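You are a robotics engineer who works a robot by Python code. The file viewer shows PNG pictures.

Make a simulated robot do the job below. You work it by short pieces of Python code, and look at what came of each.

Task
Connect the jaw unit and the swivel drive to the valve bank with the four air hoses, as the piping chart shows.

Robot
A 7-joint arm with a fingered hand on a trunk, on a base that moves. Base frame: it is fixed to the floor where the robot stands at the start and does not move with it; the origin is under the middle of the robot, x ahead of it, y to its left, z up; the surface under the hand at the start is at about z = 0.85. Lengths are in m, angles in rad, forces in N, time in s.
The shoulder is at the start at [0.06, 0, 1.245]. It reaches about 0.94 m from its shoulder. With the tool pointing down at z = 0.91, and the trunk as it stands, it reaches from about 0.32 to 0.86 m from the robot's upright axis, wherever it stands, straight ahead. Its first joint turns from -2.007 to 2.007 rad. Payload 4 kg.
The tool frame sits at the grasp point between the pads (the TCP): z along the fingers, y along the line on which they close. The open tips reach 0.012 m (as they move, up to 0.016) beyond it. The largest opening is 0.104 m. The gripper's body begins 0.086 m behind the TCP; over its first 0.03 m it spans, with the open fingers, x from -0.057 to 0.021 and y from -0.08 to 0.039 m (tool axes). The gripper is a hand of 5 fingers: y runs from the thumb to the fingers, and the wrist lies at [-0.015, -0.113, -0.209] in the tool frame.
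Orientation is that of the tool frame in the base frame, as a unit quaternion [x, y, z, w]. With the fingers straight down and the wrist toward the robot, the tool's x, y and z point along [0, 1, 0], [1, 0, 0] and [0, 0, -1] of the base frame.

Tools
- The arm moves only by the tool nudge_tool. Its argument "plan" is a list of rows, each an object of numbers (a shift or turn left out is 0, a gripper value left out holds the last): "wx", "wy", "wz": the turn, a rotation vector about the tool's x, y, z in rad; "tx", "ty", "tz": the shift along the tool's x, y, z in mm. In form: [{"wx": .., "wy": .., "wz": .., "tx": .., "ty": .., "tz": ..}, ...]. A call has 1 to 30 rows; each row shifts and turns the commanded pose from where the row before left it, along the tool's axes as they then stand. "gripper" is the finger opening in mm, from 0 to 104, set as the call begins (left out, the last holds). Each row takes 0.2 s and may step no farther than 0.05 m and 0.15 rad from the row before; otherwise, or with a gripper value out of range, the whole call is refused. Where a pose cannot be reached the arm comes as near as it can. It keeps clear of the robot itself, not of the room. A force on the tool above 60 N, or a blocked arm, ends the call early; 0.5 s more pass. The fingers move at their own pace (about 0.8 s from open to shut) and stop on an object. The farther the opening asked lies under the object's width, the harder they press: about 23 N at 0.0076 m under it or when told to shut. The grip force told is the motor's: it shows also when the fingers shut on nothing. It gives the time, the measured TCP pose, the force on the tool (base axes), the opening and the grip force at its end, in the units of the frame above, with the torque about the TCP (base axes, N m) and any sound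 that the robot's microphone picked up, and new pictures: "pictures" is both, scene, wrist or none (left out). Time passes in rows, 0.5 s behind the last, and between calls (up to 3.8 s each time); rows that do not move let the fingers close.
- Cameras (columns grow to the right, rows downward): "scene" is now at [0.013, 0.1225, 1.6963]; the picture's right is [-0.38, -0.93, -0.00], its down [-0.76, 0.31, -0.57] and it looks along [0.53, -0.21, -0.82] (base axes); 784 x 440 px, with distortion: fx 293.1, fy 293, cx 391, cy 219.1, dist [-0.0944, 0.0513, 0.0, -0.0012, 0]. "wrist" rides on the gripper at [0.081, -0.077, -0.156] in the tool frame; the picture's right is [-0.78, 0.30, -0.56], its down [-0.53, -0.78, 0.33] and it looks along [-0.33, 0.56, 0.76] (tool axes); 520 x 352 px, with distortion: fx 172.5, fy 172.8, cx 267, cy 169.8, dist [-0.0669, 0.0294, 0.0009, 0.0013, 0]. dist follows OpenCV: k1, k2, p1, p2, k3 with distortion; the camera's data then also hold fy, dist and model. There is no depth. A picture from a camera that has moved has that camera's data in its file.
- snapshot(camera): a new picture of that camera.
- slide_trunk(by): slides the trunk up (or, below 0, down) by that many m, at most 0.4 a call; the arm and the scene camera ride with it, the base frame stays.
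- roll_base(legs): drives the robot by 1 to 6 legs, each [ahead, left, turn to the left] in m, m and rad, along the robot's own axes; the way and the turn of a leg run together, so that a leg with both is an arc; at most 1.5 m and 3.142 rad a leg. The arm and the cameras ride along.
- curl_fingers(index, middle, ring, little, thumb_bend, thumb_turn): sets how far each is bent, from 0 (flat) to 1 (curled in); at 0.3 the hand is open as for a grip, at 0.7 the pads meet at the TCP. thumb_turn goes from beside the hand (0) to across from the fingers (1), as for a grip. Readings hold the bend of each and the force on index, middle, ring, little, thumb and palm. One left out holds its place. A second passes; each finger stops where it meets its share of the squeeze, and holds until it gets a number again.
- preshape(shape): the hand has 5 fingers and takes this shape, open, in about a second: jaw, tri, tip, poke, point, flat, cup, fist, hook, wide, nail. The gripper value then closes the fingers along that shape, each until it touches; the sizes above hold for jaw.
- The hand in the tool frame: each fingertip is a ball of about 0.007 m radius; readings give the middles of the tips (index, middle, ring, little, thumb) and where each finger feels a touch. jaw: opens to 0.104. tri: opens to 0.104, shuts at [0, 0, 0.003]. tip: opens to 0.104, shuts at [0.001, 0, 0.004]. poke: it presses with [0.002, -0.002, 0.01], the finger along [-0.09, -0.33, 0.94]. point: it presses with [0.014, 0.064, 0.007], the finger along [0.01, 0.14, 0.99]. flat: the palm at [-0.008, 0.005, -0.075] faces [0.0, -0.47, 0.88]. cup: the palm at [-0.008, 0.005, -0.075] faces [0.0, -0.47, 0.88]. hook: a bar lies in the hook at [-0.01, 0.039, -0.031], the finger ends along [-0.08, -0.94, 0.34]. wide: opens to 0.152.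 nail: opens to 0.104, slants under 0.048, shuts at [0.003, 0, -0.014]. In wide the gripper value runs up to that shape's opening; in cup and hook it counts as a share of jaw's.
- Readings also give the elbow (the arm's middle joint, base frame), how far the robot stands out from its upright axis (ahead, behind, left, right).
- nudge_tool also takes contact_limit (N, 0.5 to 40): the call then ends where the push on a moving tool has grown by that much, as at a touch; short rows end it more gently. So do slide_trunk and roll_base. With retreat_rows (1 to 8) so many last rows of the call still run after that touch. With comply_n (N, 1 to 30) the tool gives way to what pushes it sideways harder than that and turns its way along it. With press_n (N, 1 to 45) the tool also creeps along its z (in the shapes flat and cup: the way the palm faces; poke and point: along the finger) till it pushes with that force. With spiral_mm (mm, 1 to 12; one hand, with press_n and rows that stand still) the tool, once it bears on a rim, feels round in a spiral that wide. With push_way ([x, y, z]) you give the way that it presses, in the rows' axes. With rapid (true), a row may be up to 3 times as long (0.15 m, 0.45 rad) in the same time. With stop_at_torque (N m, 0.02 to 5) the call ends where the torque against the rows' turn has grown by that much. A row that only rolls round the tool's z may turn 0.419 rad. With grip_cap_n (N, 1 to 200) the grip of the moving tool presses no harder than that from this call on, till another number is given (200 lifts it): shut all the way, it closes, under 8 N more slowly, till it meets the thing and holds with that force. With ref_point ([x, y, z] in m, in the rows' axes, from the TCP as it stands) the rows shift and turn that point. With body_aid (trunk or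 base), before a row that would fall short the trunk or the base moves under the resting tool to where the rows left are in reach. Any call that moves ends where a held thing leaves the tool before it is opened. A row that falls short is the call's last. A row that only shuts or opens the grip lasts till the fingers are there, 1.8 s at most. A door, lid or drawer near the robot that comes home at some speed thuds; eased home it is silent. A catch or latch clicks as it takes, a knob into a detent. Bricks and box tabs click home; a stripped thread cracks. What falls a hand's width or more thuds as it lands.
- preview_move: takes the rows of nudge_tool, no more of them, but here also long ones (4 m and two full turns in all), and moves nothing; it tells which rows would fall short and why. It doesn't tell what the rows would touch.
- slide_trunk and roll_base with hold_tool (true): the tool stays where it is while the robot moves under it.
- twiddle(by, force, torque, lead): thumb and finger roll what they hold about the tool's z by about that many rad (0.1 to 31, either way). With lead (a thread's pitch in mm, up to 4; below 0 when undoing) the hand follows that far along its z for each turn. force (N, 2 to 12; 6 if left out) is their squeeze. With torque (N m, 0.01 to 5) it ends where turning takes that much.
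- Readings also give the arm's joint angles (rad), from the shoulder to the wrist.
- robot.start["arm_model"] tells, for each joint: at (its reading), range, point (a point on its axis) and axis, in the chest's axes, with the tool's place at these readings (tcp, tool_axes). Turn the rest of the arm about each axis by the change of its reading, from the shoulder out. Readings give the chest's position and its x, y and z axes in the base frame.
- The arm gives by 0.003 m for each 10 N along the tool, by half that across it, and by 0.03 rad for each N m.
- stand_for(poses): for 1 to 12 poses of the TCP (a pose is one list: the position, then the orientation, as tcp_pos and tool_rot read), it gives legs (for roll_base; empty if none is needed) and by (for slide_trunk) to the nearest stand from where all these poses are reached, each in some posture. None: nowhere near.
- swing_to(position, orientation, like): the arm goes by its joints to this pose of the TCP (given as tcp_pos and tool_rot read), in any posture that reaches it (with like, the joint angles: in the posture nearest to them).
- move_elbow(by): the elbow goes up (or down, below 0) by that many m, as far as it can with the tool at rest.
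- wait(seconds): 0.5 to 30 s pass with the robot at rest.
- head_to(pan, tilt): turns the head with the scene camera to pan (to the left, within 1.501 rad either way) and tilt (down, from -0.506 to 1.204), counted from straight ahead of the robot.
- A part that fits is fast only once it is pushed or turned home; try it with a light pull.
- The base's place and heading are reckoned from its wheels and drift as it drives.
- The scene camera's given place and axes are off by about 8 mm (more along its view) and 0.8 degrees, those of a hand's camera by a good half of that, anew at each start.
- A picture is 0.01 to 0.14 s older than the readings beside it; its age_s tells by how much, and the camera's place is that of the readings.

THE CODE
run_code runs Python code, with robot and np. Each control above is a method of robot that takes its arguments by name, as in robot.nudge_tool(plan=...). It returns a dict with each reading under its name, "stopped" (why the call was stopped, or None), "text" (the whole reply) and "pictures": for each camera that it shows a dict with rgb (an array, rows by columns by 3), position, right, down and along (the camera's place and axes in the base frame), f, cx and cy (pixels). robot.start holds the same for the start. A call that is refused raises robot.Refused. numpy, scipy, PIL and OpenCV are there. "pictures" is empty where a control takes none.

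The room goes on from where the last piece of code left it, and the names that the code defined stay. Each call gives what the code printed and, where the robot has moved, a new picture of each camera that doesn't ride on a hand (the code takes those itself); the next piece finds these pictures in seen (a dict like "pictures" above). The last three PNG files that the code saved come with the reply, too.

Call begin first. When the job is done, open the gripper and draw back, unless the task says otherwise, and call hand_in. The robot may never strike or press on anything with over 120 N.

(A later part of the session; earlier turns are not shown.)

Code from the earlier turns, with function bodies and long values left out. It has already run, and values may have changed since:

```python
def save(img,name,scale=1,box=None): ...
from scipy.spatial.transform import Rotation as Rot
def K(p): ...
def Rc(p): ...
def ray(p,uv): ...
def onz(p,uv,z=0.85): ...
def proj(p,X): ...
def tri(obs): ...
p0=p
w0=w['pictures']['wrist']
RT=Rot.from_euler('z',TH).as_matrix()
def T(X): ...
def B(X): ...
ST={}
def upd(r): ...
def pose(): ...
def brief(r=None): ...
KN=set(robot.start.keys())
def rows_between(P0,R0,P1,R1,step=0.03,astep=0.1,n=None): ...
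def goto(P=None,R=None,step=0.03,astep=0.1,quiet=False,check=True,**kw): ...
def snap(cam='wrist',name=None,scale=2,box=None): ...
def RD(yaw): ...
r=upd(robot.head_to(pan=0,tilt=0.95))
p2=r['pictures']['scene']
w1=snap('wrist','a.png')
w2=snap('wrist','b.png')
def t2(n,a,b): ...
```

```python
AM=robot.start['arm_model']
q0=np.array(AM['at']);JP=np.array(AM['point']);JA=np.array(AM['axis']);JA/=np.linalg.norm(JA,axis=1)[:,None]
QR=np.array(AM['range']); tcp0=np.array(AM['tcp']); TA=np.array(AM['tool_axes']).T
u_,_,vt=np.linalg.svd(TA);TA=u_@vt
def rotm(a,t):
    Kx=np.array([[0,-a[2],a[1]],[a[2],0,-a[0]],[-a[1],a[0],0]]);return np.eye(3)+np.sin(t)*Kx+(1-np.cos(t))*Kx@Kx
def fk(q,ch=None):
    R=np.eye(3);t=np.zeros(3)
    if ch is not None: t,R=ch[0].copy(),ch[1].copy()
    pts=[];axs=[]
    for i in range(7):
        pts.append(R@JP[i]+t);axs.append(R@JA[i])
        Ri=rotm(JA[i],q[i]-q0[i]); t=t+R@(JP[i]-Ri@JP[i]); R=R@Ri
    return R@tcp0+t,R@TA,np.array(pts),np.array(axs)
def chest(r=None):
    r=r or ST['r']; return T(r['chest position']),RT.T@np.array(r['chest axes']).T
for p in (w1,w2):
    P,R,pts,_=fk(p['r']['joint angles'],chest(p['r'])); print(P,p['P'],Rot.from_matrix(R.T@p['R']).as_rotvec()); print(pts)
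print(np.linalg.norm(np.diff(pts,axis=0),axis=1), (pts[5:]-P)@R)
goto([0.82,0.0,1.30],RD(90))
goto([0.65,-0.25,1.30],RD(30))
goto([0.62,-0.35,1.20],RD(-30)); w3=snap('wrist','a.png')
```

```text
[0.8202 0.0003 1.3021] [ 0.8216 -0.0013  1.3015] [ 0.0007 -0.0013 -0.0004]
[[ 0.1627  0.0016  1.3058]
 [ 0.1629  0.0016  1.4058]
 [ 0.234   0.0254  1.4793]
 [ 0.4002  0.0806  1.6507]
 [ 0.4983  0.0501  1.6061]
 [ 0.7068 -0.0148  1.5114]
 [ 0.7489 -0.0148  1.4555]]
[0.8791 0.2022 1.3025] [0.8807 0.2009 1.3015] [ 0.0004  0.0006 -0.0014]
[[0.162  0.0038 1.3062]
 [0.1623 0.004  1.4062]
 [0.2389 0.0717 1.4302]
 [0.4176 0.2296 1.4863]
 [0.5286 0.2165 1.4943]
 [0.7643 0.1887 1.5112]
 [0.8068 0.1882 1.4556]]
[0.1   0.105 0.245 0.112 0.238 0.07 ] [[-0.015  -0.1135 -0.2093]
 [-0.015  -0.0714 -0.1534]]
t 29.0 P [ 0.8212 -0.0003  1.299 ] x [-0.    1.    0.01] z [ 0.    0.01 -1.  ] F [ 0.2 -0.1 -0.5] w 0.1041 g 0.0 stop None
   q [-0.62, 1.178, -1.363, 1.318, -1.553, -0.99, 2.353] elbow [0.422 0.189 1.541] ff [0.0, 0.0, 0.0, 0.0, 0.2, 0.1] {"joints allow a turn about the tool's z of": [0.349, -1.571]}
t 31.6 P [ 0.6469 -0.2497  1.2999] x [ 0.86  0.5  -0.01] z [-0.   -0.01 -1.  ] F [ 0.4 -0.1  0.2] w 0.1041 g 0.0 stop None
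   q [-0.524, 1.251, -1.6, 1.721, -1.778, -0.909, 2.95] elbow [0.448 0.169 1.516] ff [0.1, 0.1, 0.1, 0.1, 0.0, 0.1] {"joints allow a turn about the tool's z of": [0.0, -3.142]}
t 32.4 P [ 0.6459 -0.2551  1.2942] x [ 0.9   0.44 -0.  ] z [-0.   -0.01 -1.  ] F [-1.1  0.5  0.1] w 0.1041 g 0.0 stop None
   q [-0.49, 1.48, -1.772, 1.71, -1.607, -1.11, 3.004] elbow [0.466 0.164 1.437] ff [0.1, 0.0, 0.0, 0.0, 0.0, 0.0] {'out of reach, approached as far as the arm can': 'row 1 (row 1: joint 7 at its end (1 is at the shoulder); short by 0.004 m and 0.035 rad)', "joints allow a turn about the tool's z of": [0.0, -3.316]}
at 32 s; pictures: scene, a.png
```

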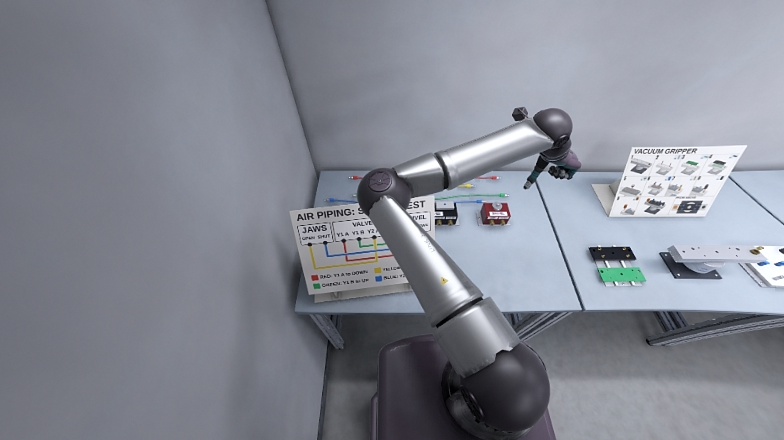

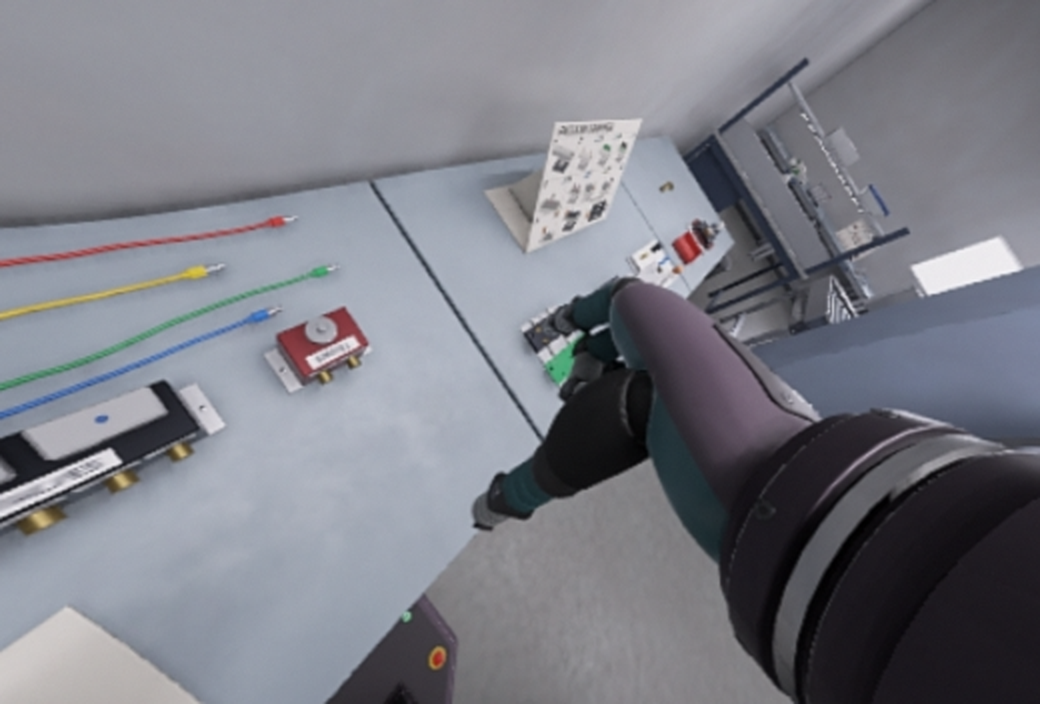

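```python
def jac(P,pts,axs): return np.vstack([np.cross(axs,P-pts).T,axs.T])
def ik_local(P,R,q,ch,it=60):
    q=np.array(q,float)
    for k in range(it):
        p,r,pts,axs=fk(q,ch); e=np.r_[P-p,Rot.from_matrix(R@r.T).as_rotvec()]
        if np.linalg.norm(e)<1e-5: break
        J=jac(p,pts,axs); dq=J.T@np.linalg.solve(J@J.T+1e-5*np.eye(6),e)
        q+=dq*min(1,0.4/np.abs(dq).max())
    return q,np.linalg.norm(e)
def ang_about(a,v0,v1):
    v0=v0-a*(a@v0);v1=v1-a*(a@v1); return np.arctan2(a@np.cross(v0,v1),v0@v1)
WR=np.array([-0.015,-0.1135,-0.2093])
qz=np.zeros(7); _,RZ,PZ,AZ=fk(qz)
print(PZ,AZ,RZ)
```

```text
[[ 0.0596  0.0008 -0.0999]
 [ 0.0596  0.0008  0.0001]
 [ 0.0595  0.0009  0.1051]
 [ 0.0594  0.0011  0.3501]
 [ 0.0594  0.0011  0.4621]
 [ 0.0594  0.0013  0.7001]
 [ 0.0594  0.0013  0.7701]] [[ 0.0004 -0.0007 -1.    ]
 [-0.      1.     -0.0007]
 [-0.0003  0.0007  1.    ]
 [ 0.      1.     -0.0006]
 [-0.0003  0.0006  1.    ]
 [-0.      1.     -0.0007]
 [-0.0002  0.0007  1.    ]] [[-0.     -0.7988  0.6016]
 [ 1.      0.0004  0.0006]
 [-0.0007  0.6016  0.7988]]
at 32 s; pictures: none, as the robot has not moved
```

```python
def Rz(a): c,s=np.cos(a),np.sin(a); return np.array([[c,-s,0],[s,c,0],[0,0,1.]])
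def Ry(a): c,s=np.cos(a),np.sin(a); return np.array([[c,0,s],[0,1,0],[-s,0,c]])
def Rx(a): c,s=np.cos(a),np.sin(a); return np.array([[1,0,0],[0,c,-s],[0,s,c]])
S0=np.array([0.0596,0.0008,0.])
def ik(P,R,ch,psi,flip=1):
    # psi: elbow swivel, 0 = up, + = toward the robot's right ; flip = sign of q6
    t,C=ch; W=C.T@(P+R@WR-t)-S0; d=np.linalg.norm(W)
    if d>0.6995 or d<0.17: return None
    a=W/d; up=np.array([0,0,1.])-a*a[2]; up/=np.linalg.norm(up); side=np.cross(a,up)
    E=W/2+np.sqrt(0.35**2-d*d/4)*(np.cos(psi)*up+np.sin(psi)*side)
    d1=E/0.35;q2=np.arccos(np.clip(d1[2],-1,1));q1=-np.arctan2(d1[1],d1[0])
    if abs(q1)>1.955 and q2<0.314: q2=-q2;q1=q1-np.sign(q1)*np.pi
    R2=Rz(-q1)@Ry(q2); f=R2.T@(W-E)/0.35; q4=np.arccos(np.clip(f[2],-1,1));q3=np.arctan2(f[1],f[0])
    R4=R2@Rz(q3)@Ry(q4); M=R4.T@C.T@R@RZ.T
    q6=flip*np.arccos(np.clip(M[2,2],-1,1)); q5=np.arctan2(flip*M[1,2],flip*M[0,2]); q7=np.arctan2(flip*M[2,1],-flip*M[2,0])
    return np.array([q1,q2,q3,q4,q5,q6,q7])
def margin(q): return np.minimum(q-QR[:,0],QR[:,1]-q).min()
def psi_of(q):
    _,_,pts,_=fk(q);W=pts[5]-S0;E=pts[3]-S0;a=W/np.linalg.norm(W);up=np.array([0,0,1.])-a*a[2]; up/=np.linalg.norm(up); side=np.cross(a,up)
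    return np.arctan2(E@side,E@up)
def quad(a,b,c,d,n=30):
    a,b,c,d=map(np.array,(a,b,c,d)); s=np.linspace(0,1,n)[:,None,None];t=np.linspace(0,1,n)[None,:,None]
    return ((a*(1-t)+b*t)*(1-s)+(d*(1-t)+c*t)*s).reshape(-1,3)
from scipy.spatial import cKDTree
def mkchart():
    global CH,CT
    CH=np.vstack([quad((0.625,0.446,1.202),(0.679,0.029,1.202),(0.53,0.006,0.935),(0.475,0.42,0.935),60),
      quad((0.705,0.10,0.855),(0.56,0.08,0.855),(0.64,0.09,1.13),(0.64,0.09,1.13)),
      quad((0.672,0.37,0.855),(0.52,0.35,0.855),(0.60,0.36,1.13),(0.60,0.36,1.13))])
    CT=cKDTree(CH)
mkchart()
HAND=np.array([[0.081,-0.077,-0.156,0.032],[0.04,-0.075,-0.155,0.02],[-0.015,-0.071,-0.153,0.045],[-0.015,-0.04,-0.11,0.045],[-0.017,0.0,-0.085,0.042],[-0.035,0.01,-0.06,0.025],[0,0.02,-0.04,0.018],[0,-0.035,-0.05,0.02],[0,0.01,-0.01,0.012],[0,-0.015,-0.01,0.012]])
def spheres(q,ch):
    P,R,pts,_=fk(q,ch); out=[]
    for s_ in np.linspace(0,1,10): out.append(np.r_[pts[1]*(1-s_)+pts[3]*s_,0.055])
    for s_ in np.linspace(0,1,14): out.append(np.r_[pts[3]*(1-s_)+pts[5]*s_,0.048 if s_ in(0,1) else 0.043])
    for h in HAND: out.append(np.r_[P+R@h[:3],h[3]])
    return np.array(out)
WALLU,WALLV=1.135,0.50
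def clear(q,ch,detail=False):
    s=spheres(q,ch); dc=CT.query(s[:,:3])[0]-s[:,3]; dw=np.minimum(WALLU-s[:,0],WALLV-s[:,1])-s[:,3]
    if detail: return round(dc.min(),3),int(dc.argmin()),round(dw.min(),3),int(dw.argmin())
    return min(dc.min(),dw.min())
def stand(u,v,z,h=0): return (np.array([u,v,z]),Rz(h))
def options(P,R,ch,psis=(-60,-40,-20,0,20,40,60)):
    for fl in (1,-1):
        for ps in psis:
            q=ik(np.array(P),R,ch,np.radians(ps),fl)
            if q is not None and margin(q)>0: print('  ',fl,ps,q.round(2),'m%.2f'%margin(q),clear(q,ch,True))
print(ik(*pose(),chest(),psi_of(ST['r']['joint angles']),-1),ST['r']['joint angles'])
for st in [stand(0.3,-0.1,1.405),stand(0.35,0.1,1.405)]:
    print('stand',st[0])
    for P in [(0.73,0.266,0.875),(0.73,0.049,0.875),(0.73,-0.042,0.875)]:
        print(P); options(P,RD(0),st,(-30,0,30))
options((0.62,-0.35,1.3),RD(-40),chest())
```

```text
[-0.4872  1.4805 -1.7717  1.7079 -1.6074 -1.1118  3.0034] [-0.49, 1.48, -1.772, 1.71, -1.607, -1.11, 3.004]
stand [ 0.3   -0.1    1.405]
(0.73, 0.266, 0.875)
   1 -30 [-1.06  1.84 -0.47  0.51  0.16  1.36  2.55] m0.45 (np.float64(-0.034), 17, np.float64(0.073), 23)
   1 0 [-0.93  1.81 -0.    0.51 -0.37  1.38  2.68] m0.32 (np.float64(-0.039), 17, np.float64(0.073), 23)
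   1 30 [-0.8   1.84  0.47  0.51 -0.9   1.46  2.79] m0.21 (np.float64(-0.037), 16, np.float64(0.073), 23)
   -1 0 [-0.93  1.81 -0.    0.51  2.77 -1.38 -0.46] m0.09 (np.float64(-0.039), 17, np.float64(0.073), 23)
   -1 30 [-0.8   1.84  0.47  0.51  2.24 -1.46 -0.35] m0.48 (np.float64(-0.037), 16, np.float64(0.073), 23)
(0.73, 0.049, 0.875)
   1 -30 [-0.95  1.59 -0.42  1.35  0.01  0.71  2.41] m0.59 (np.float64(-0.038), 18, np.float64(0.259), 9)
   1 0 [-0.63  1.52  0.    1.35 -0.72  0.83  2.85] m0.15 (np.float64(-0.017), 18, np.float64(0.29), 23)
   -1 0 [-0.63  1.52  0.    1.35  2.42 -0.83 -0.29] m0.44 (np.float64(-0.018), 18, np.float64(0.29), 23)
   -1 30 [-0.32  1.59  0.42  1.35  1.89 -1.1  -0.07] m0.91 (np.float64(-0.006), 18, np.float64(0.29), 23)
(0.73, -0.042, 0.875)
   1 -30 [-0.8   1.57 -0.4   1.52 -0.16  0.51  2.43] m0.57 (np.float64(-0.036), 18, np.float64(0.292), 24)
   1 0 [-0.45  1.5   0.    1.52 -0.98  0.71  2.96] m0.04 (np.float64(-0.013), 18, np.float64(0.292), 24)
   -1 0 [-0.45  1.5   0.    1.52  2.16 -0.71 -0.18] m0.70 (np.float64(-0.013), 18, np.float64(0.292), 24)
   -1 30 [-0.1   1.57  0.4   1.52  1.67 -1.05 -0.02] m0.96 (np.float64(-0.008), 18, np.float64(0.292), 24)
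stand [0.35  0.1   1.405]
(0.73, 0.266, 0.875)
   1 -30 [-1.08  1.57 -0.41  1.45  0.09  0.68  2.45] m0.55 (np.float64(-0.014), 18, np.float64(0.036), 9)
   1 0 [-0.74  1.5   0.    1.45 -0.68  0.78  2.95] m0.06 (np.float64(0.019), 18, np.float64(0.073), 23)
   -1 0 [-0.74  1.5   0.    1.45  2.46 -0.78 -0.19] m0.40 (np.float64(0.019), 18, np.float64(0.073), 23)
   -1 30 [-0.4   1.57  0.41  1.45  1.91 -1.06  0.05] m0.94 (np.float64(0.037), 18, np.float64(0.073), 23)
(0.73, 0.049, 0.875)
   1 -30 [-0.59  1.56 -0.36  1.76 -0.85  0.26  2.96] m0.04 (np.float64(-0.005), 27, np.float64(0.148), 9)
   1 0 [-0.2   1.49  0.    1.76 -1.51  0.63 -2.96] m0.04 (np.float64(-0.005), 27, np.float64(0.275), 9)
   -1 -30 [-0.59  1.56 -0.36  1.76  2.29 -0.26 -0.18] m0.57 (np.float64(-0.005), 27, np.float64(0.148), 9)
   -1 0 [-0.2   1.49  0.    1.76  1.63 -0.63  0.18] m0.90 (np.float64(-0.005), 27, np.float64(0.275), 9)
   -1 30 [ 0.2   1.56  0.36  1.76  1.32 -1.03  0.13] m0.90 (np.float64(-0.005), 27, np.float64(0.29), 23)
(0.73, -0.042, 0.875)
   1 -30 [-0.3   1.57 -0.35  1.77 -1.59  0.27 -2.83] m0.18 (np.float64(0.015), 19, np.float64(0.24), 9)
   1 0 [ 0.1   1.49 -0.    1.77 -1.82  0.67 -2.95] m0.05 (np.float64(0.012), 19, np.float64(0.292), 24)
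   -1 -30 [-0.3   1.57 -0.35  1.77  1.55 -0.27  0.32] m0.88 (np.float64(0.015), 19, np.float64(0.24), 9)
   -1 0 [ 0.1   1.49 -0.    1.77  1.32 -0.67  0.19] m0.88 (np.float64(0.012), 19, np.float64(0.292), 24)
   -1 30 [ 0.49  1.57  0.35  1.77  1.11 -1.05  0.01] m0.88 (np.float64(-0.004), 18, np.float64(0.292), 24)
   1 -60 [-0.08  1.14 -1.21  1.15  0.39  1.32  1.44] m0.69 (np.float64(0.328), 16, np.float64(0.371), 24)
   1 -40 [ 0.03  0.98 -0.87  1.15  0.05  1.28  1.63] m0.73 (np.float64(0.355), 27, np.float64(0.372), 24)
   1 -20 [ 0.21  0.86 -0.46  1.15 -0.3   1.3   1.83] m0.70 (np.float64(0.355), 27, np.float64(0.372), 24)
   1 0 [ 0.46  0.82 -0.    1.15 -0.63  1.39  2.  ] m0.62 (np.float64(0.355), 27, np.float64(0.372), 24)
   1 20 [ 0.71  0.86  0.46  1.15 -0.94  1.52  2.13] m0.48 (np.float64(0.355), 27, np.float64(0.372), 24)
   1 40 [ 0.9   0.98  0.87  1.15 -1.23  1.69  2.22] m0.32 (np.float64(0.355), 27, np.float64(0.372), 24)
   1 60 [ 1.    1.14  1.21  1.15 -1.52  1.88  2.26] m0.13 (np.float64(0.355), 27, np.float64(0.372), 24)
   -1 -60 [-0.08  1.14 -1.21  1.15 -2.75 -1.32 -1.7 ] m0.11 (np.float64(0.328), 16, np.float64(0.371), 24)
   -1 -20 [ 0.21  0.86 -0.46  1.15  2.84 -1.3  -1.31] m0.02 (np.float64(0.355), 27, np.float64(0.371), 24)
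   -1 0 [ 0.46  0.82 -0.    1.15  2.51 -1.39 -1.14] m0.36 (np.float64(0.355), 27, np.float64(0.371), 24)
   -1 20 [ 0.71  0.86  0.46  1.15  2.2  -1.52 -1.01] m0.48 (np.float64(0.355), 27, np.float64(0.371), 24)
   -1 40 [ 0.9   0.98  0.87  1.15  1.91 -1.69 -0.92] m0.32 (np.float64(0.355), 27, np.float64(0.371), 24)
   -1 60 [ 1.    1.14  1.21  1.15  1.62 -1.88 -0.88] m0.13 (np.float64(0.355), 27, np.float64(0.371), 24)
at 32 s; pictures: none, as the robot has not moved
```

```python
def swing(P,R,q=None,psi=0,flip=1,force=False,quiet=False):
    P=np.array(P,float); ch=chest()
    if q is None: q=ik(P,R,ch,np.radians(psi),flip)
    assert q is not None and margin(q)>0,('no ik',q)
    qa=np.array(ST['r']['joint angles'])
    cs=[clear(qa+(q-qa)*s_,ch) for s_ in np.linspace(0,1,21)]
    zs=[(lambda s:(s[:,2]-s[:,3]).min())(spheres(qa+(q-qa)*s_,ch)) for s_ in np.linspace(0,1,21)]
    if not quiet: print('swing to',q.round(2),'min clear %.3f minz %.3f'%(min(cs),min(zs)))
    assert force or (min(cs)>0.015 and min(zs)>0.86)
    r=upd(robot.swing_to(position=[float(x) for x in B(P)],orientation=[float(x) for x in Rot.from_matrix(RT@R).as_quat()],like=[float(x) for x in q]))
    if not quiet or r['stopped']: brief(r)
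    return r
options((0.55,-0.38,1.32),RD(-100),chest(),(0,20))
swing((0.55,-0.38,1.32),RD(-100),psi=0,flip=1)
w4=snap('wrist','a.png')
```

```text
1 0 [ 0.66  0.98 -0.    0.79 -0.3   1.94  2.63] m0.07 (np.float64(0.409), 29, np.float64(0.423), 23)
   1 20 [ 0.82  1.01  0.41  0.79 -0.57  1.99  2.77] m0.01 (np.float64(0.409), 29, np.float64(0.423), 23)
   -1 0 [ 0.66  0.98 -0.    0.79  2.84 -1.94 -0.51] m0.02 (np.float64(0.409), 29, np.float64(0.423), 23)
   -1 20 [ 0.82  1.01  0.41  0.79  2.57 -1.99 -0.38] m0.01 (np.float64(0.409), 29, np.float64(0.423), 23)
swing to [ 0.66  0.98 -0.    0.79 -0.3   1.94  2.63] min clear 0.248 minz 1.255
t 37.5 P [ 0.5498 -0.3799  1.3202] x [-0.18 -0.98  0.  ] z [-0. -0. -1.] F [ 0.7  0.4 -0.2] w 0.1042 g 0.0 stop None
   q [0.654, 0.972, -0.005, 0.806, -0.298, 1.936, 2.639] elbow [ 0.387 -0.173  1.604] ff [0.0, 0.0, 0.0, 0.0, 0.1, 0.0] {}
at 38 s; pictures: scene, a.png
```

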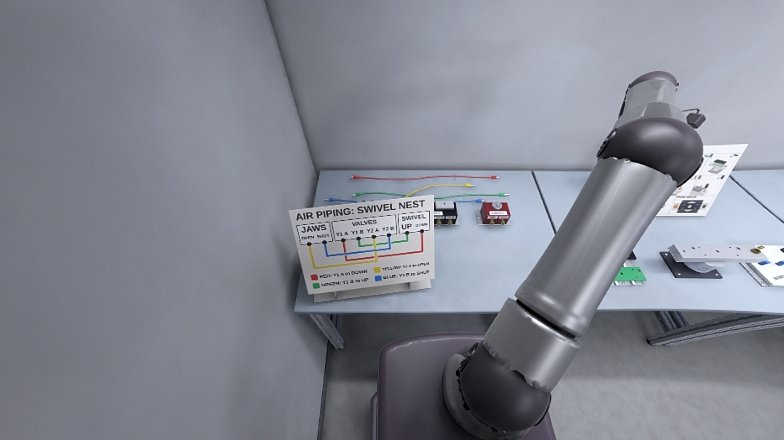

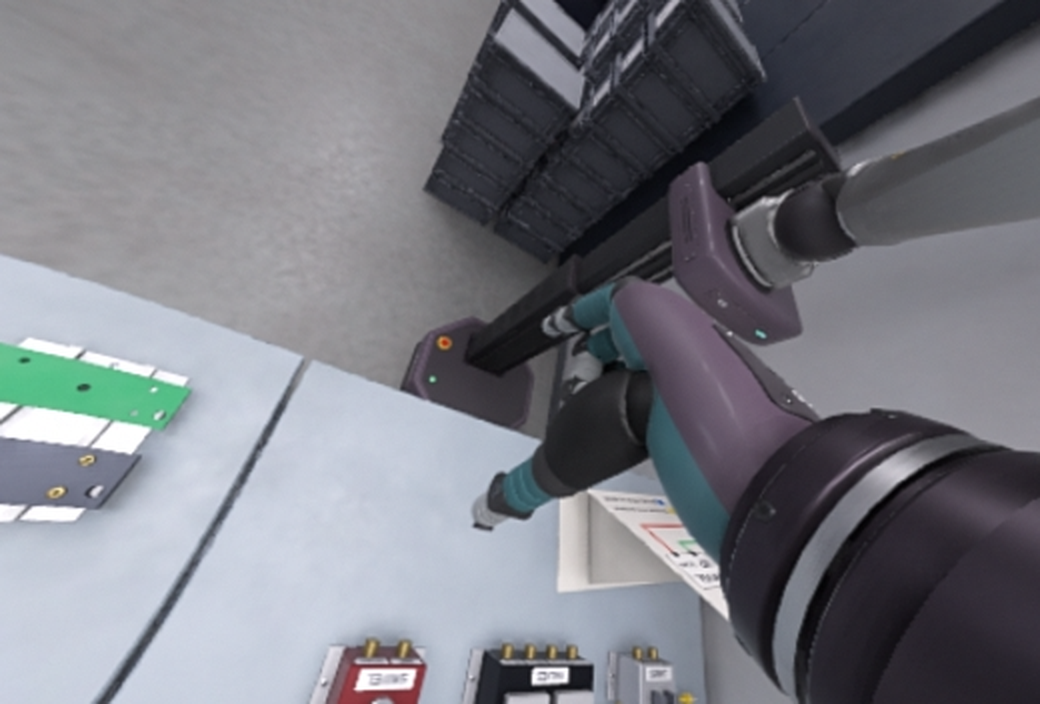

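```python
p3=seen['scene']
save(w4['rgb'],'a.png',5,(190,40,430,230))
print('chest FL',tri([(p3,(385,345)),(w4,(400,166))]),T(tri([(p3,(385,345)),(w4,(400,166))])[0]))
for uv in [(380,352),(400,340),(440,335)]: print(T(onz(p3,uv,1.25)))
print('col',T(onz(w4,(500/2,376/2),0.2)),T(onz(w4,(466/2,360/2),0.2)),T(onz(w4,(450/2,402/2),0.2)),T(onz(w4,(523/2,425/2),0.2)))
print('w0 col',T(onz(w0,(110/2,543/2),0.2)),T(onz(w0,(245/2,500/2),0.2)),T(onz(w0,(235/2,425/2),0.2)),T(onz(w0,(110/2,377/2),0.2)))
print('legs',T(onz(w0,(222/2,278/2),0.0)),T(onz(w0,(395/2,497/2),0.0)),T(onz(p0,(332,310),0)),T(onz(p3,(340,348),0)))
save(w0['rgb'],'b.png',4,(0,0,300,352))
```

```text
chest FL (array([0.282 , 0.0578, 1.2901]), [array([1.0276, 1.7083]), array([0.6414, 0.8459])]) [0.2385 0.1611 1.2901]
[0.2368 0.1734 1.25  ]
[0.2596 0.1341 1.25  ]
[0.2688 0.0534 1.25  ]
col [0.0362 0.1045 0.2   ] [ 0.027  -0.0629  0.2   ] [ 0.2176 -0.0794  0.2   ] [0.2088 0.2604 0.2   ]
w0 col [ 0.0333 -0.0988  0.2   ] [ 0.2098 -0.187   0.2   ] [ 0.2888 -0.0221  0.2   ] [0.1868 0.2092 0.2   ]
legs [0.5073 0.4428 0.    ] [ 0.4855 -0.475   0.    ] [0.4948 0.4683 0.    ] [0.4949 0.4594 0.    ]
at 38 s; pictures: a.png, b.png
```

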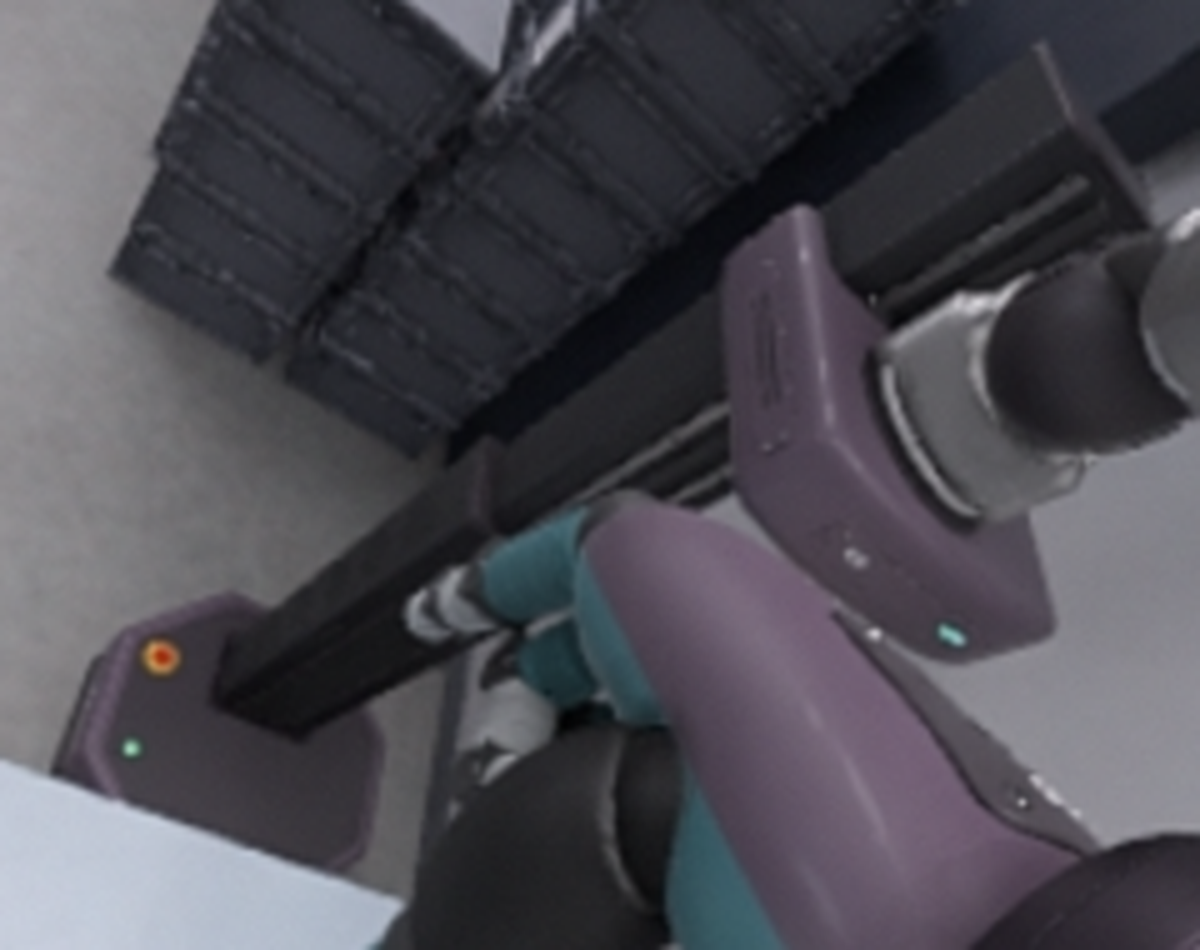

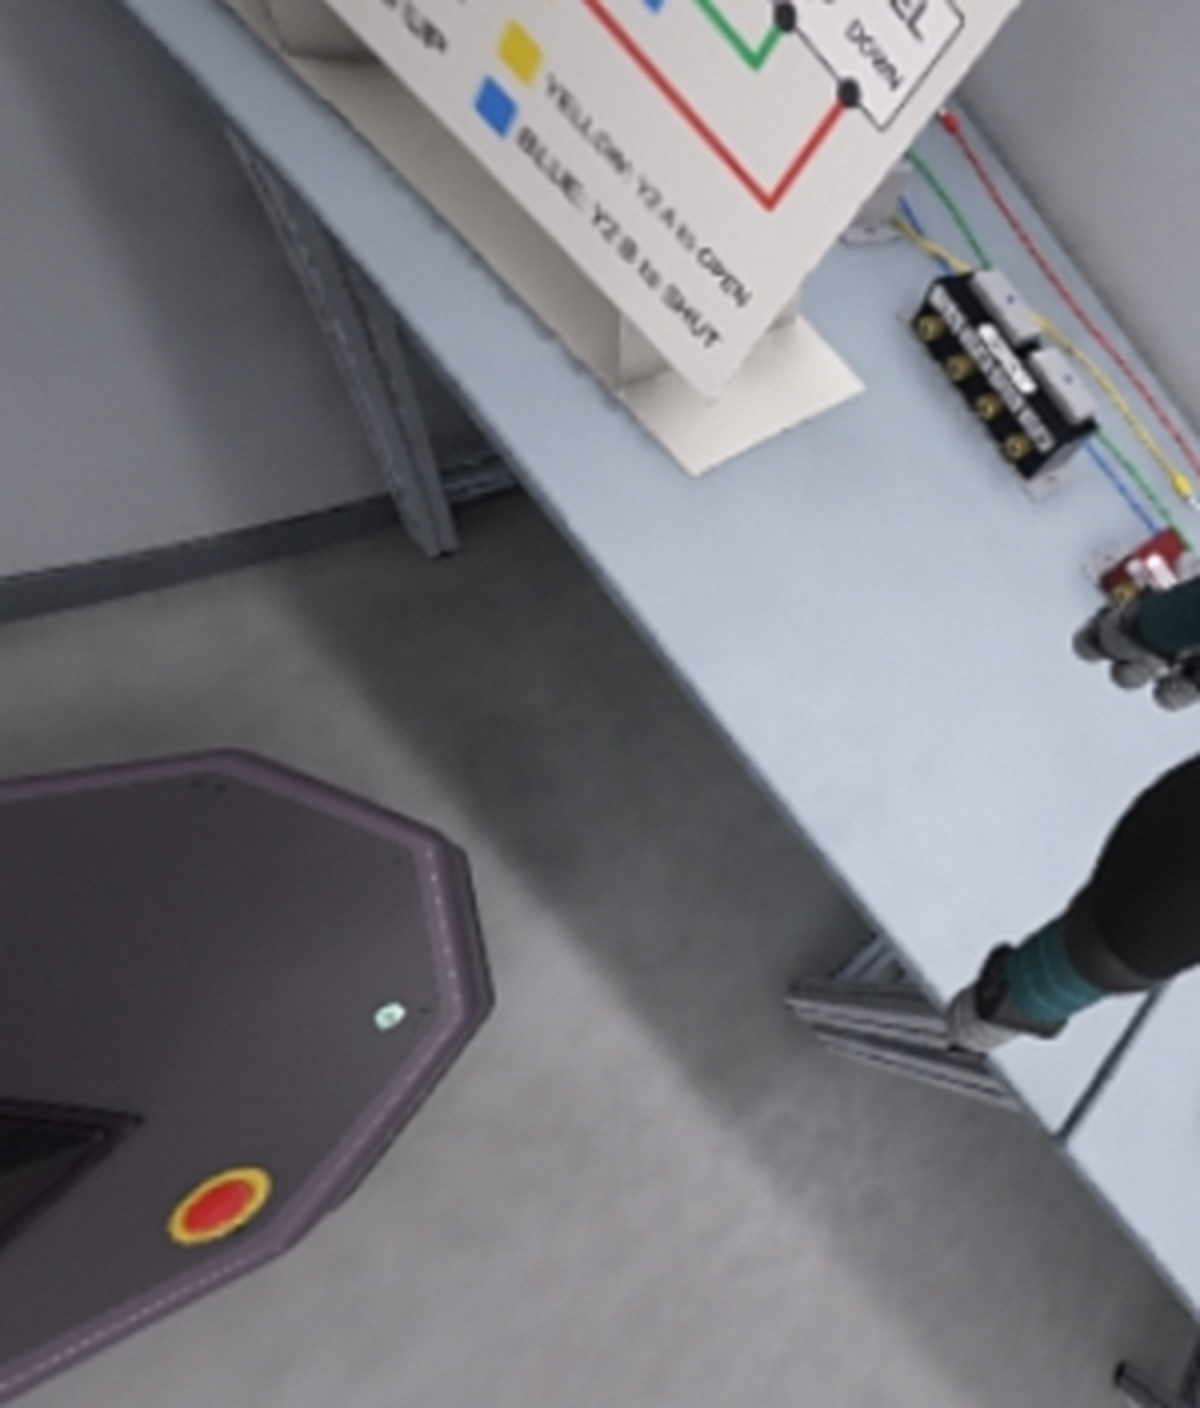

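```python
def onplane(p,uv,ax,val):
    o,d=ray(p,uv);o=T(o);d=T(d);return o+d*(val-o[ax])/d[ax]
for uv in [(401,165),(382,172),(356,128),(337,138)]: print(onplane(w4,uv,0,0.25))
# wall corner line
for p,uvs in [(w1,[(72,0),(102,72)]),(w2,[(142,0),(143,122)]),(p3,[(267,0),(316,167)])]:
    o,d1=ray(p,uvs[0]);_,d2=ray(p,uvs[1]);print(T(o)[:2],[T(d)[:2]/np.linalg.norm(d[:2]) for d in (d1,d2)], [onplane(p,uv,0,1.14) for uv in uvs])
swing((0.55,-0.38,1.32),RD(90),psi=0,flip=1)
r=upd(robot.roll_base(legs=[[0.27,-0.05,0]])); brief(); print(chest(),r['robot x, y, heading'])
r=upd(robot.head_to(pan=0,tilt=1.15))
```

```text
[0.25   0.1308 1.3014]
[0.25   0.1374 1.2363]
[ 0.25   -0.1228  1.2966]
[ 0.25   -0.1242  1.2366]
[0.7425 0.0813] [array([0.6735, 0.7392]), array([0.6872, 0.7265])] [array([1.14  , 0.5176, 1.0249]), array([1.14  , 0.5016, 0.8338])]
[0.8025 0.2831] [array([0.821 , 0.5709]), array([0.8215, 0.5702])] [array([1.14  , 0.5177, 1.2051]), array([1.14  , 0.5173, 0.809 ])]
[0.1217 0.1516] [array([0.9398, 0.3416]), array([0.9419, 0.3358])] [array([1.14  , 0.5217, 1.5557]), array([1.14  , 0.5147, 0.8631])]
swing to [ 0.97  0.53 -0.    1.57  0.77  0.8  -1.45] min clear 0.368 minz 1.297
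t 42.6 P [ 0.5498 -0.3797  1.3199] x [-0.  1.  0.] z [-0.  0. -1.] F [-0.1  1.  -0.7] w 0.1042 g 0.0 stop None
   q [0.988, 0.536, 0.035, 1.564, 0.737, 0.787, -1.426] elbow [ 0.257 -0.148  1.705] ff [0.1, 0.0, 0.0, 0.0, 0.0, 0.0] {}
t 45.0 P [ 0.8291 -0.4287  1.3204] x [-0.  1.  0.] z [-0.  0. -1.] F [-0.  -0.7 -0.6] w 0.1042 g 0.0 stop None
   q [0.99, 0.534, 0.037, 1.566, 0.738, 0.785, -1.429] elbow [ 0.535 -0.196  1.705] ff [0.0, 0.0, 0.0, 0.1, 0.0, 0.1] {}
(array([ 0.3764, -0.0519,  1.4048]), array([[ 1.    , -0.0078,  0.0014],
       [ 0.0078,  1.    , -0.0007],
       [-0.0013,  0.0008,  1.    ]])) [0.3279, -0.1875, -0.383]
at 46 s; pictures: scene
```

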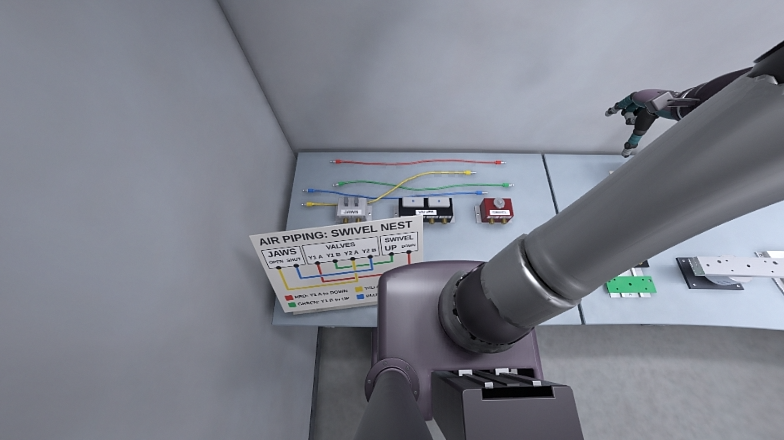

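```python
p4=seen['scene']; save(p4['rgb'],'c.png',5,(280,140,540,250))
WALLU,WALLV=1.135,0.51
CAM=np.array([0.081,-0.077,-0.156])
RCT=w1['R'].T@RT.T@Rc(w1); print(RCT, w1['R'].T@(T(w1['position'])-w1['P']))
BOX=[((0.785,0.16,0.85),(0.885,0.32,0.94)),((0.78,-0.14,0.85),(0.885,0.10,0.935)),((0.775,-0.36,0.85),(0.88,-0.21,0.935))]
def boxclear(s):
    out=(s[:,2]-0.85-s[:,3]).min()
    for lo,hi in BOX:
        d=np.linalg.norm(np.maximum(0,np.maximum(np.array(lo)-s[:,:3],s[:,:3]-np.array(hi))),axis=1)-s[:,3]; out=min(out,d.min())
    return out
def chestclear(q,ch):
    s=spheres(q,ch)[6:]; l=(s[:,:3]-ch[0])@ch[1]
    return (np.linalg.norm(np.maximum(0,np.maximum(np.array([-0.2,-0.15,-0.2])-l,l-np.array([0.16,0.17,-0.1]))),axis=1)-s[:,3]).min()
rng=np.random.default_rng(0)
def findview(cam,target,n=1500,flips=(1,),minc=0.03):
    ch=chest();qa=np.array(ST['r']['joint angles']);best=[]
    cam=np.array(cam);d=np.array(target)-cam;d/=np.linalg.norm(d)
    for k in range(n):
        px=np.array([rng.uniform(-0.8,-0.1),rng.uniform(-0.5,0.4),1]);px/=np.linalg.norm(px);a=RCT@px
        R=rotm(d,rng.uniform(-np.pi,np.pi))@Rot.align_vectors([d],[a])[0].as_matrix()
        P=cam-R@CAM; ps=rng.uniform(-0.5,0.7)
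        for fl in flips:
            q=ik(P,R,ch,ps,fl)
            if q is None or margin(q)<0.12: continue
            c=min(clear(q,ch),boxclear(spheres(q,ch)),chestclear(q,ch))
            if c<minc: continue
            best.append((-min(c,0.06)*20+0.1*np.abs(q-qa).sum()-px[2],c,P,R,q))
    best.sort(key=lambda x:x[0]); return best[:1]
b=findview((0.66,-0.28,0.99),(0.80,-0.28,0.89)); print(b)
```

```text
[[-0.7766 -0.5343 -0.3339]
 [ 0.296  -0.7772  0.5553]
 [-0.5562  0.3324  0.7617]] [ 0.0825 -0.0792 -0.1555]
[(np.float64(-1.4063894024307138), np.float64(0.058546908722128435), array([ 0.8505, -0.2984,  1.0044]), array([[-0.3582,  0.5018,  0.7873],
       [-0.037 ,  0.835 , -0.549 ],
       [-0.9329, -0.2258, -0.2805]]), array([1.2279, 1.5016, 0.3266, 1.8303, 2.0644, 0.9744, 1.2232]))]
at 46 s; pictures: c.png
```

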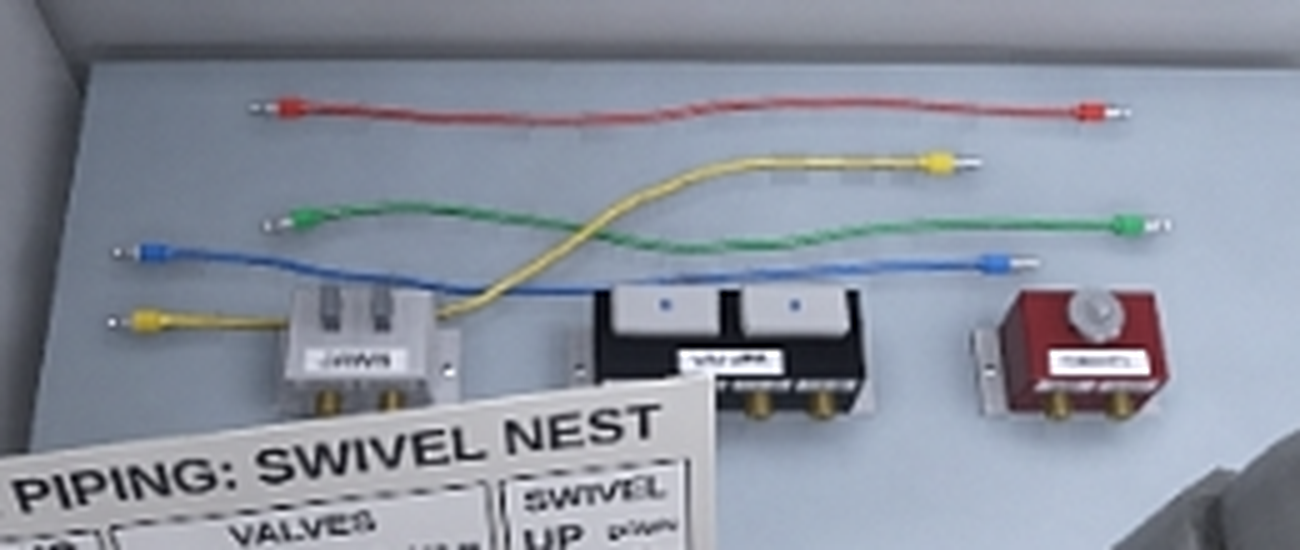

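```python
def pathclear(qa,qb,ch):
    out=[]
    for s_ in np.linspace(0,1,25):
        q=qa+(qb-qa)*s_; out.append((clear(q,ch),boxclear(spheres(q,ch)),chestclear(q,ch)))
    return np.min(out,0)
def swing(P,R,q=None,psi=0,flip=1,minc=0.015,quiet=False):
    P=np.array(P,float); ch=chest()
    if q is None: q=ik(P,R,ch,np.radians(psi),flip)
    assert q is not None and margin(q)>0,('no ik',q)
    c=pathclear(np.array(ST['r']['joint angles']),q,ch)
    if not quiet: print('swing to',q.round(2),'clear chart/wall, table, chest',c.round(3))
    assert c.min()>minc,c
    r=upd(robot.swing_to(position=[float(x) for x in B(P)],orientation=[float(x) for x in Rot.from_matrix(RT@R).as_quat()],like=[float(x) for x in q]))
    if not quiet or r['stopped']: brief(r)
    return r
PICS=[]
def snap(cam='wrist',name=None,scale=2,box=None,settle=True):
    if settle: upd(robot.wait(seconds=0.5))
    p=robot.snapshot(camera=cam)['pictures'][cam]
    p['P'],p['R']=pose(); p['r']=ST['r']; PICS.append(p); p['id']=len(PICS)-1
    if name: save(p['rgb'],name,scale,box)
    return p
_,_,P,R,q=b[0]
swing(P+[0,0,0.15],R,psi=np.degrees(psi_of(q)))
swing(P,R,q)
w5=snap('wrist','a.png',3); print(w5['R'].T@(T(w5['position'])-w5['P']))
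```

```text
swing to [1.33 1.07 0.48 2.13 2.13 0.84 1.32] clear chart/wall, table, chest [0.238 0.203 0.075]
t 50.4 P [ 0.8502 -0.2987  1.1549] x [-0.36 -0.04 -0.93] z [ 0.79 -0.55 -0.28] F [ 0.   0.  -0.2] w 0.1042 g 0.1 stop None
   q [1.332, 1.065, 0.482, 2.14, 2.126, 0.833, 1.318] elbow [ 0.509 -0.347  1.576] ff [0.1, 0.0, 0.1, 0.0, 0.0, 0.0] {}
swing to [1.23 1.5  0.33 1.83 2.06 0.97 1.22] clear chart/wall, table, chest [0.25  0.058 0.074]
t 52.0 P [ 0.8515 -0.2984  1.0051] x [-0.36 -0.04 -0.93] z [ 0.79 -0.55 -0.28] F [-0.2 -0.1  0.3] w 0.1042 g 0.0 stop None
   q [1.243, 1.497, 0.339, 1.84, 2.058, 0.958, 1.213] elbow [ 0.549 -0.377  1.425] ff [0.0, 0.0, 0.0, 0.0, 0.0, 0.0] {}
[ 0.0822 -0.0784 -0.156 ]
at 53 s; pictures: scene, a.png
```

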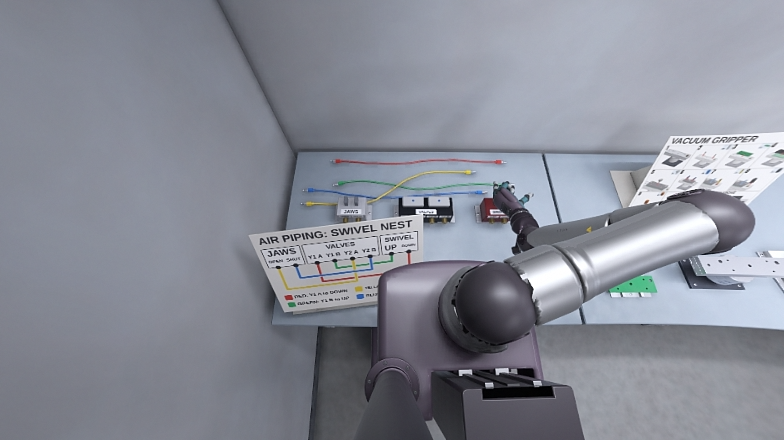

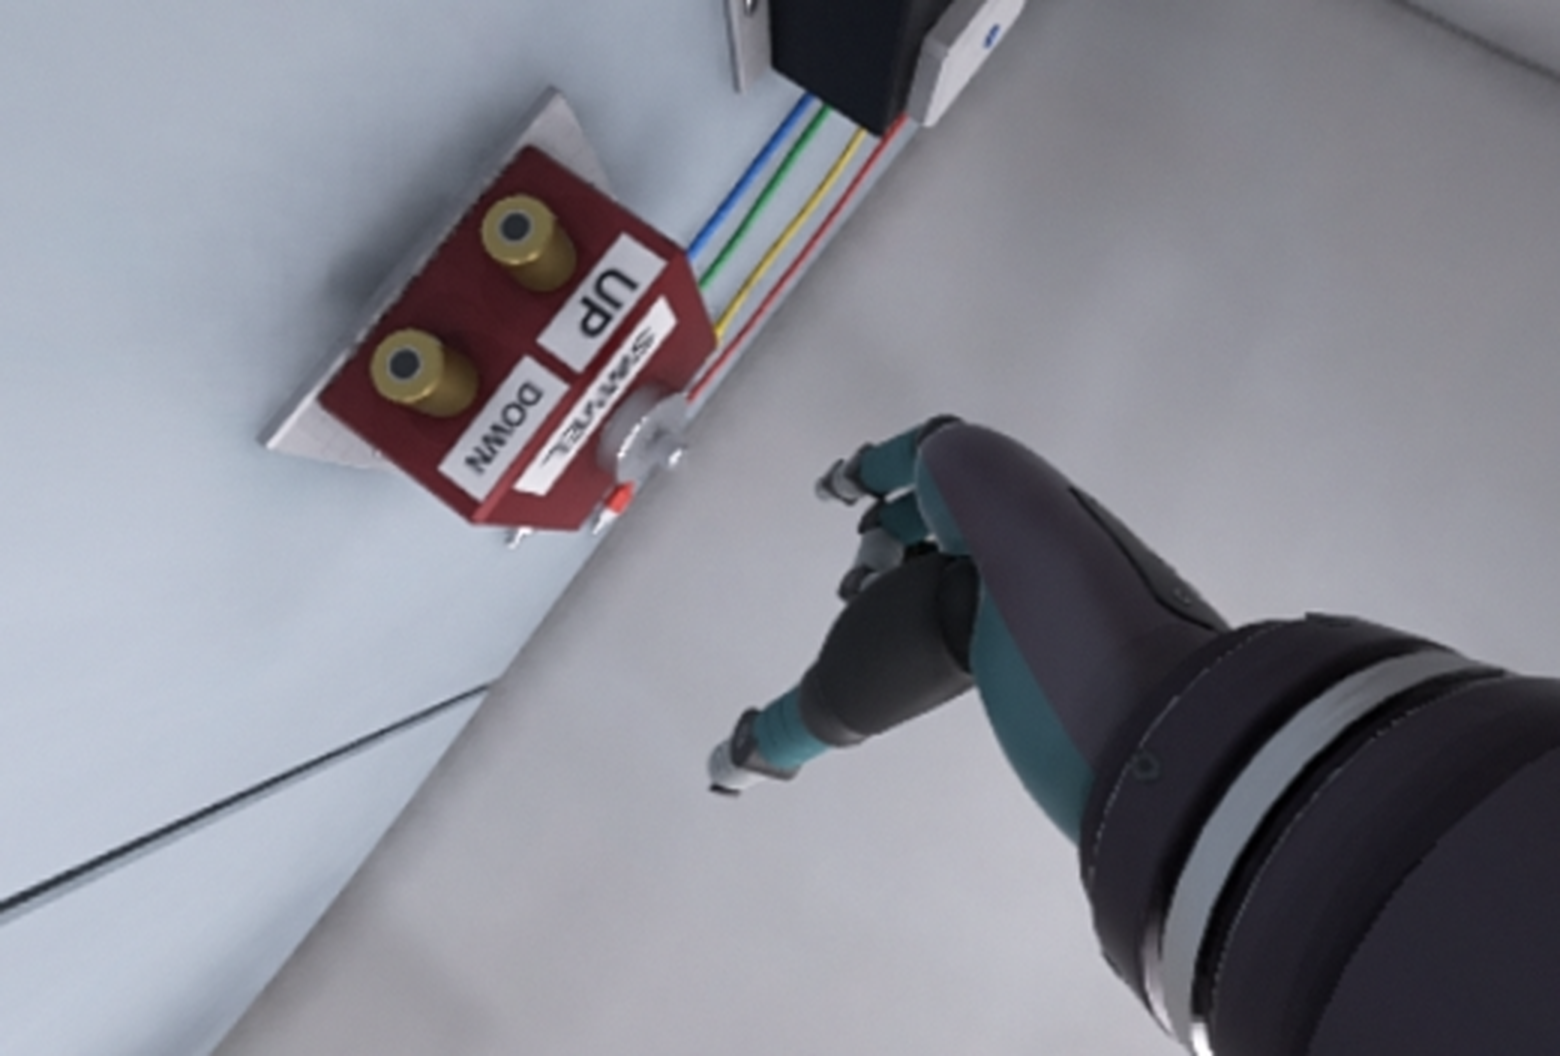

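```python
def view(cam,target,name,via=0.1,**kw):
    b=findview(cam,target,**kw); assert b,'no view'
    _,c,P,R,q=b[0]
    ch=chest(); qa=np.array(ST['r']['joint angles'])
    if pathclear(qa,q,ch).min()<0.025:
        P0,R0=pose(); fl=int(np.sign(qa[5]))
        swing(P0+[0,0,via],R0,psi=np.degrees(psi_of(qa)),flip=fl,quiet=True)
        swing(P+[0,0,via],R,psi=np.degrees(psi_of(q)),flip=int(np.sign(q[5])),quiet=True)
    swing(P,R,q)
    return snap('wrist',name,2)
w6=view((0.67,-0.17,0.96),(0.80,-0.22,0.88),'a.png')
w7=view((0.68,-0.09,1.0),(0.80,-0.02,0.89),'b.png')
```

```text
swing to [0.72 1.61 0.12 1.92 2.7  1.68 1.35] clear chart/wall, table, chest [0.133 0.054 0.059]
t 54.1 P [ 0.8395 -0.2487  1.0061] x [-0.17  0.1  -0.98] z [ 0.62 -0.76 -0.18] F [0.8 0.6 0.5] w 0.1042 g 0.0 stop None
   q [0.815, 1.618, 0.18, 1.932, 2.616, 1.637, 1.264] elbow [ 0.673 -0.304  1.385] ff [0.0, 0.0, 0.0, 0.1, 0.1, 0.0] {}
swing to [0.47 1.47 0.18 2.04 2.36 1.28 1.15] clear chart/wall, table, chest [0.076 0.059 0.054]
t 56.6 P [ 0.8592 -0.0242  1.0083] x [-0.34 -0.19 -0.92] z [ 0.94 -0.16 -0.31] F [ 0.5 -0.1 -1.2] w 0.1042 g 0.0 stop None
   q [0.468, 1.47, 0.176, 2.044, 2.356, 1.281, 1.152] elbow [ 0.749 -0.203  1.433] ff [0.0, 0.0, 0.1, 0.0, 0.0, 0.0] {}
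at 57 s; pictures: scene, a.png, b.png
```

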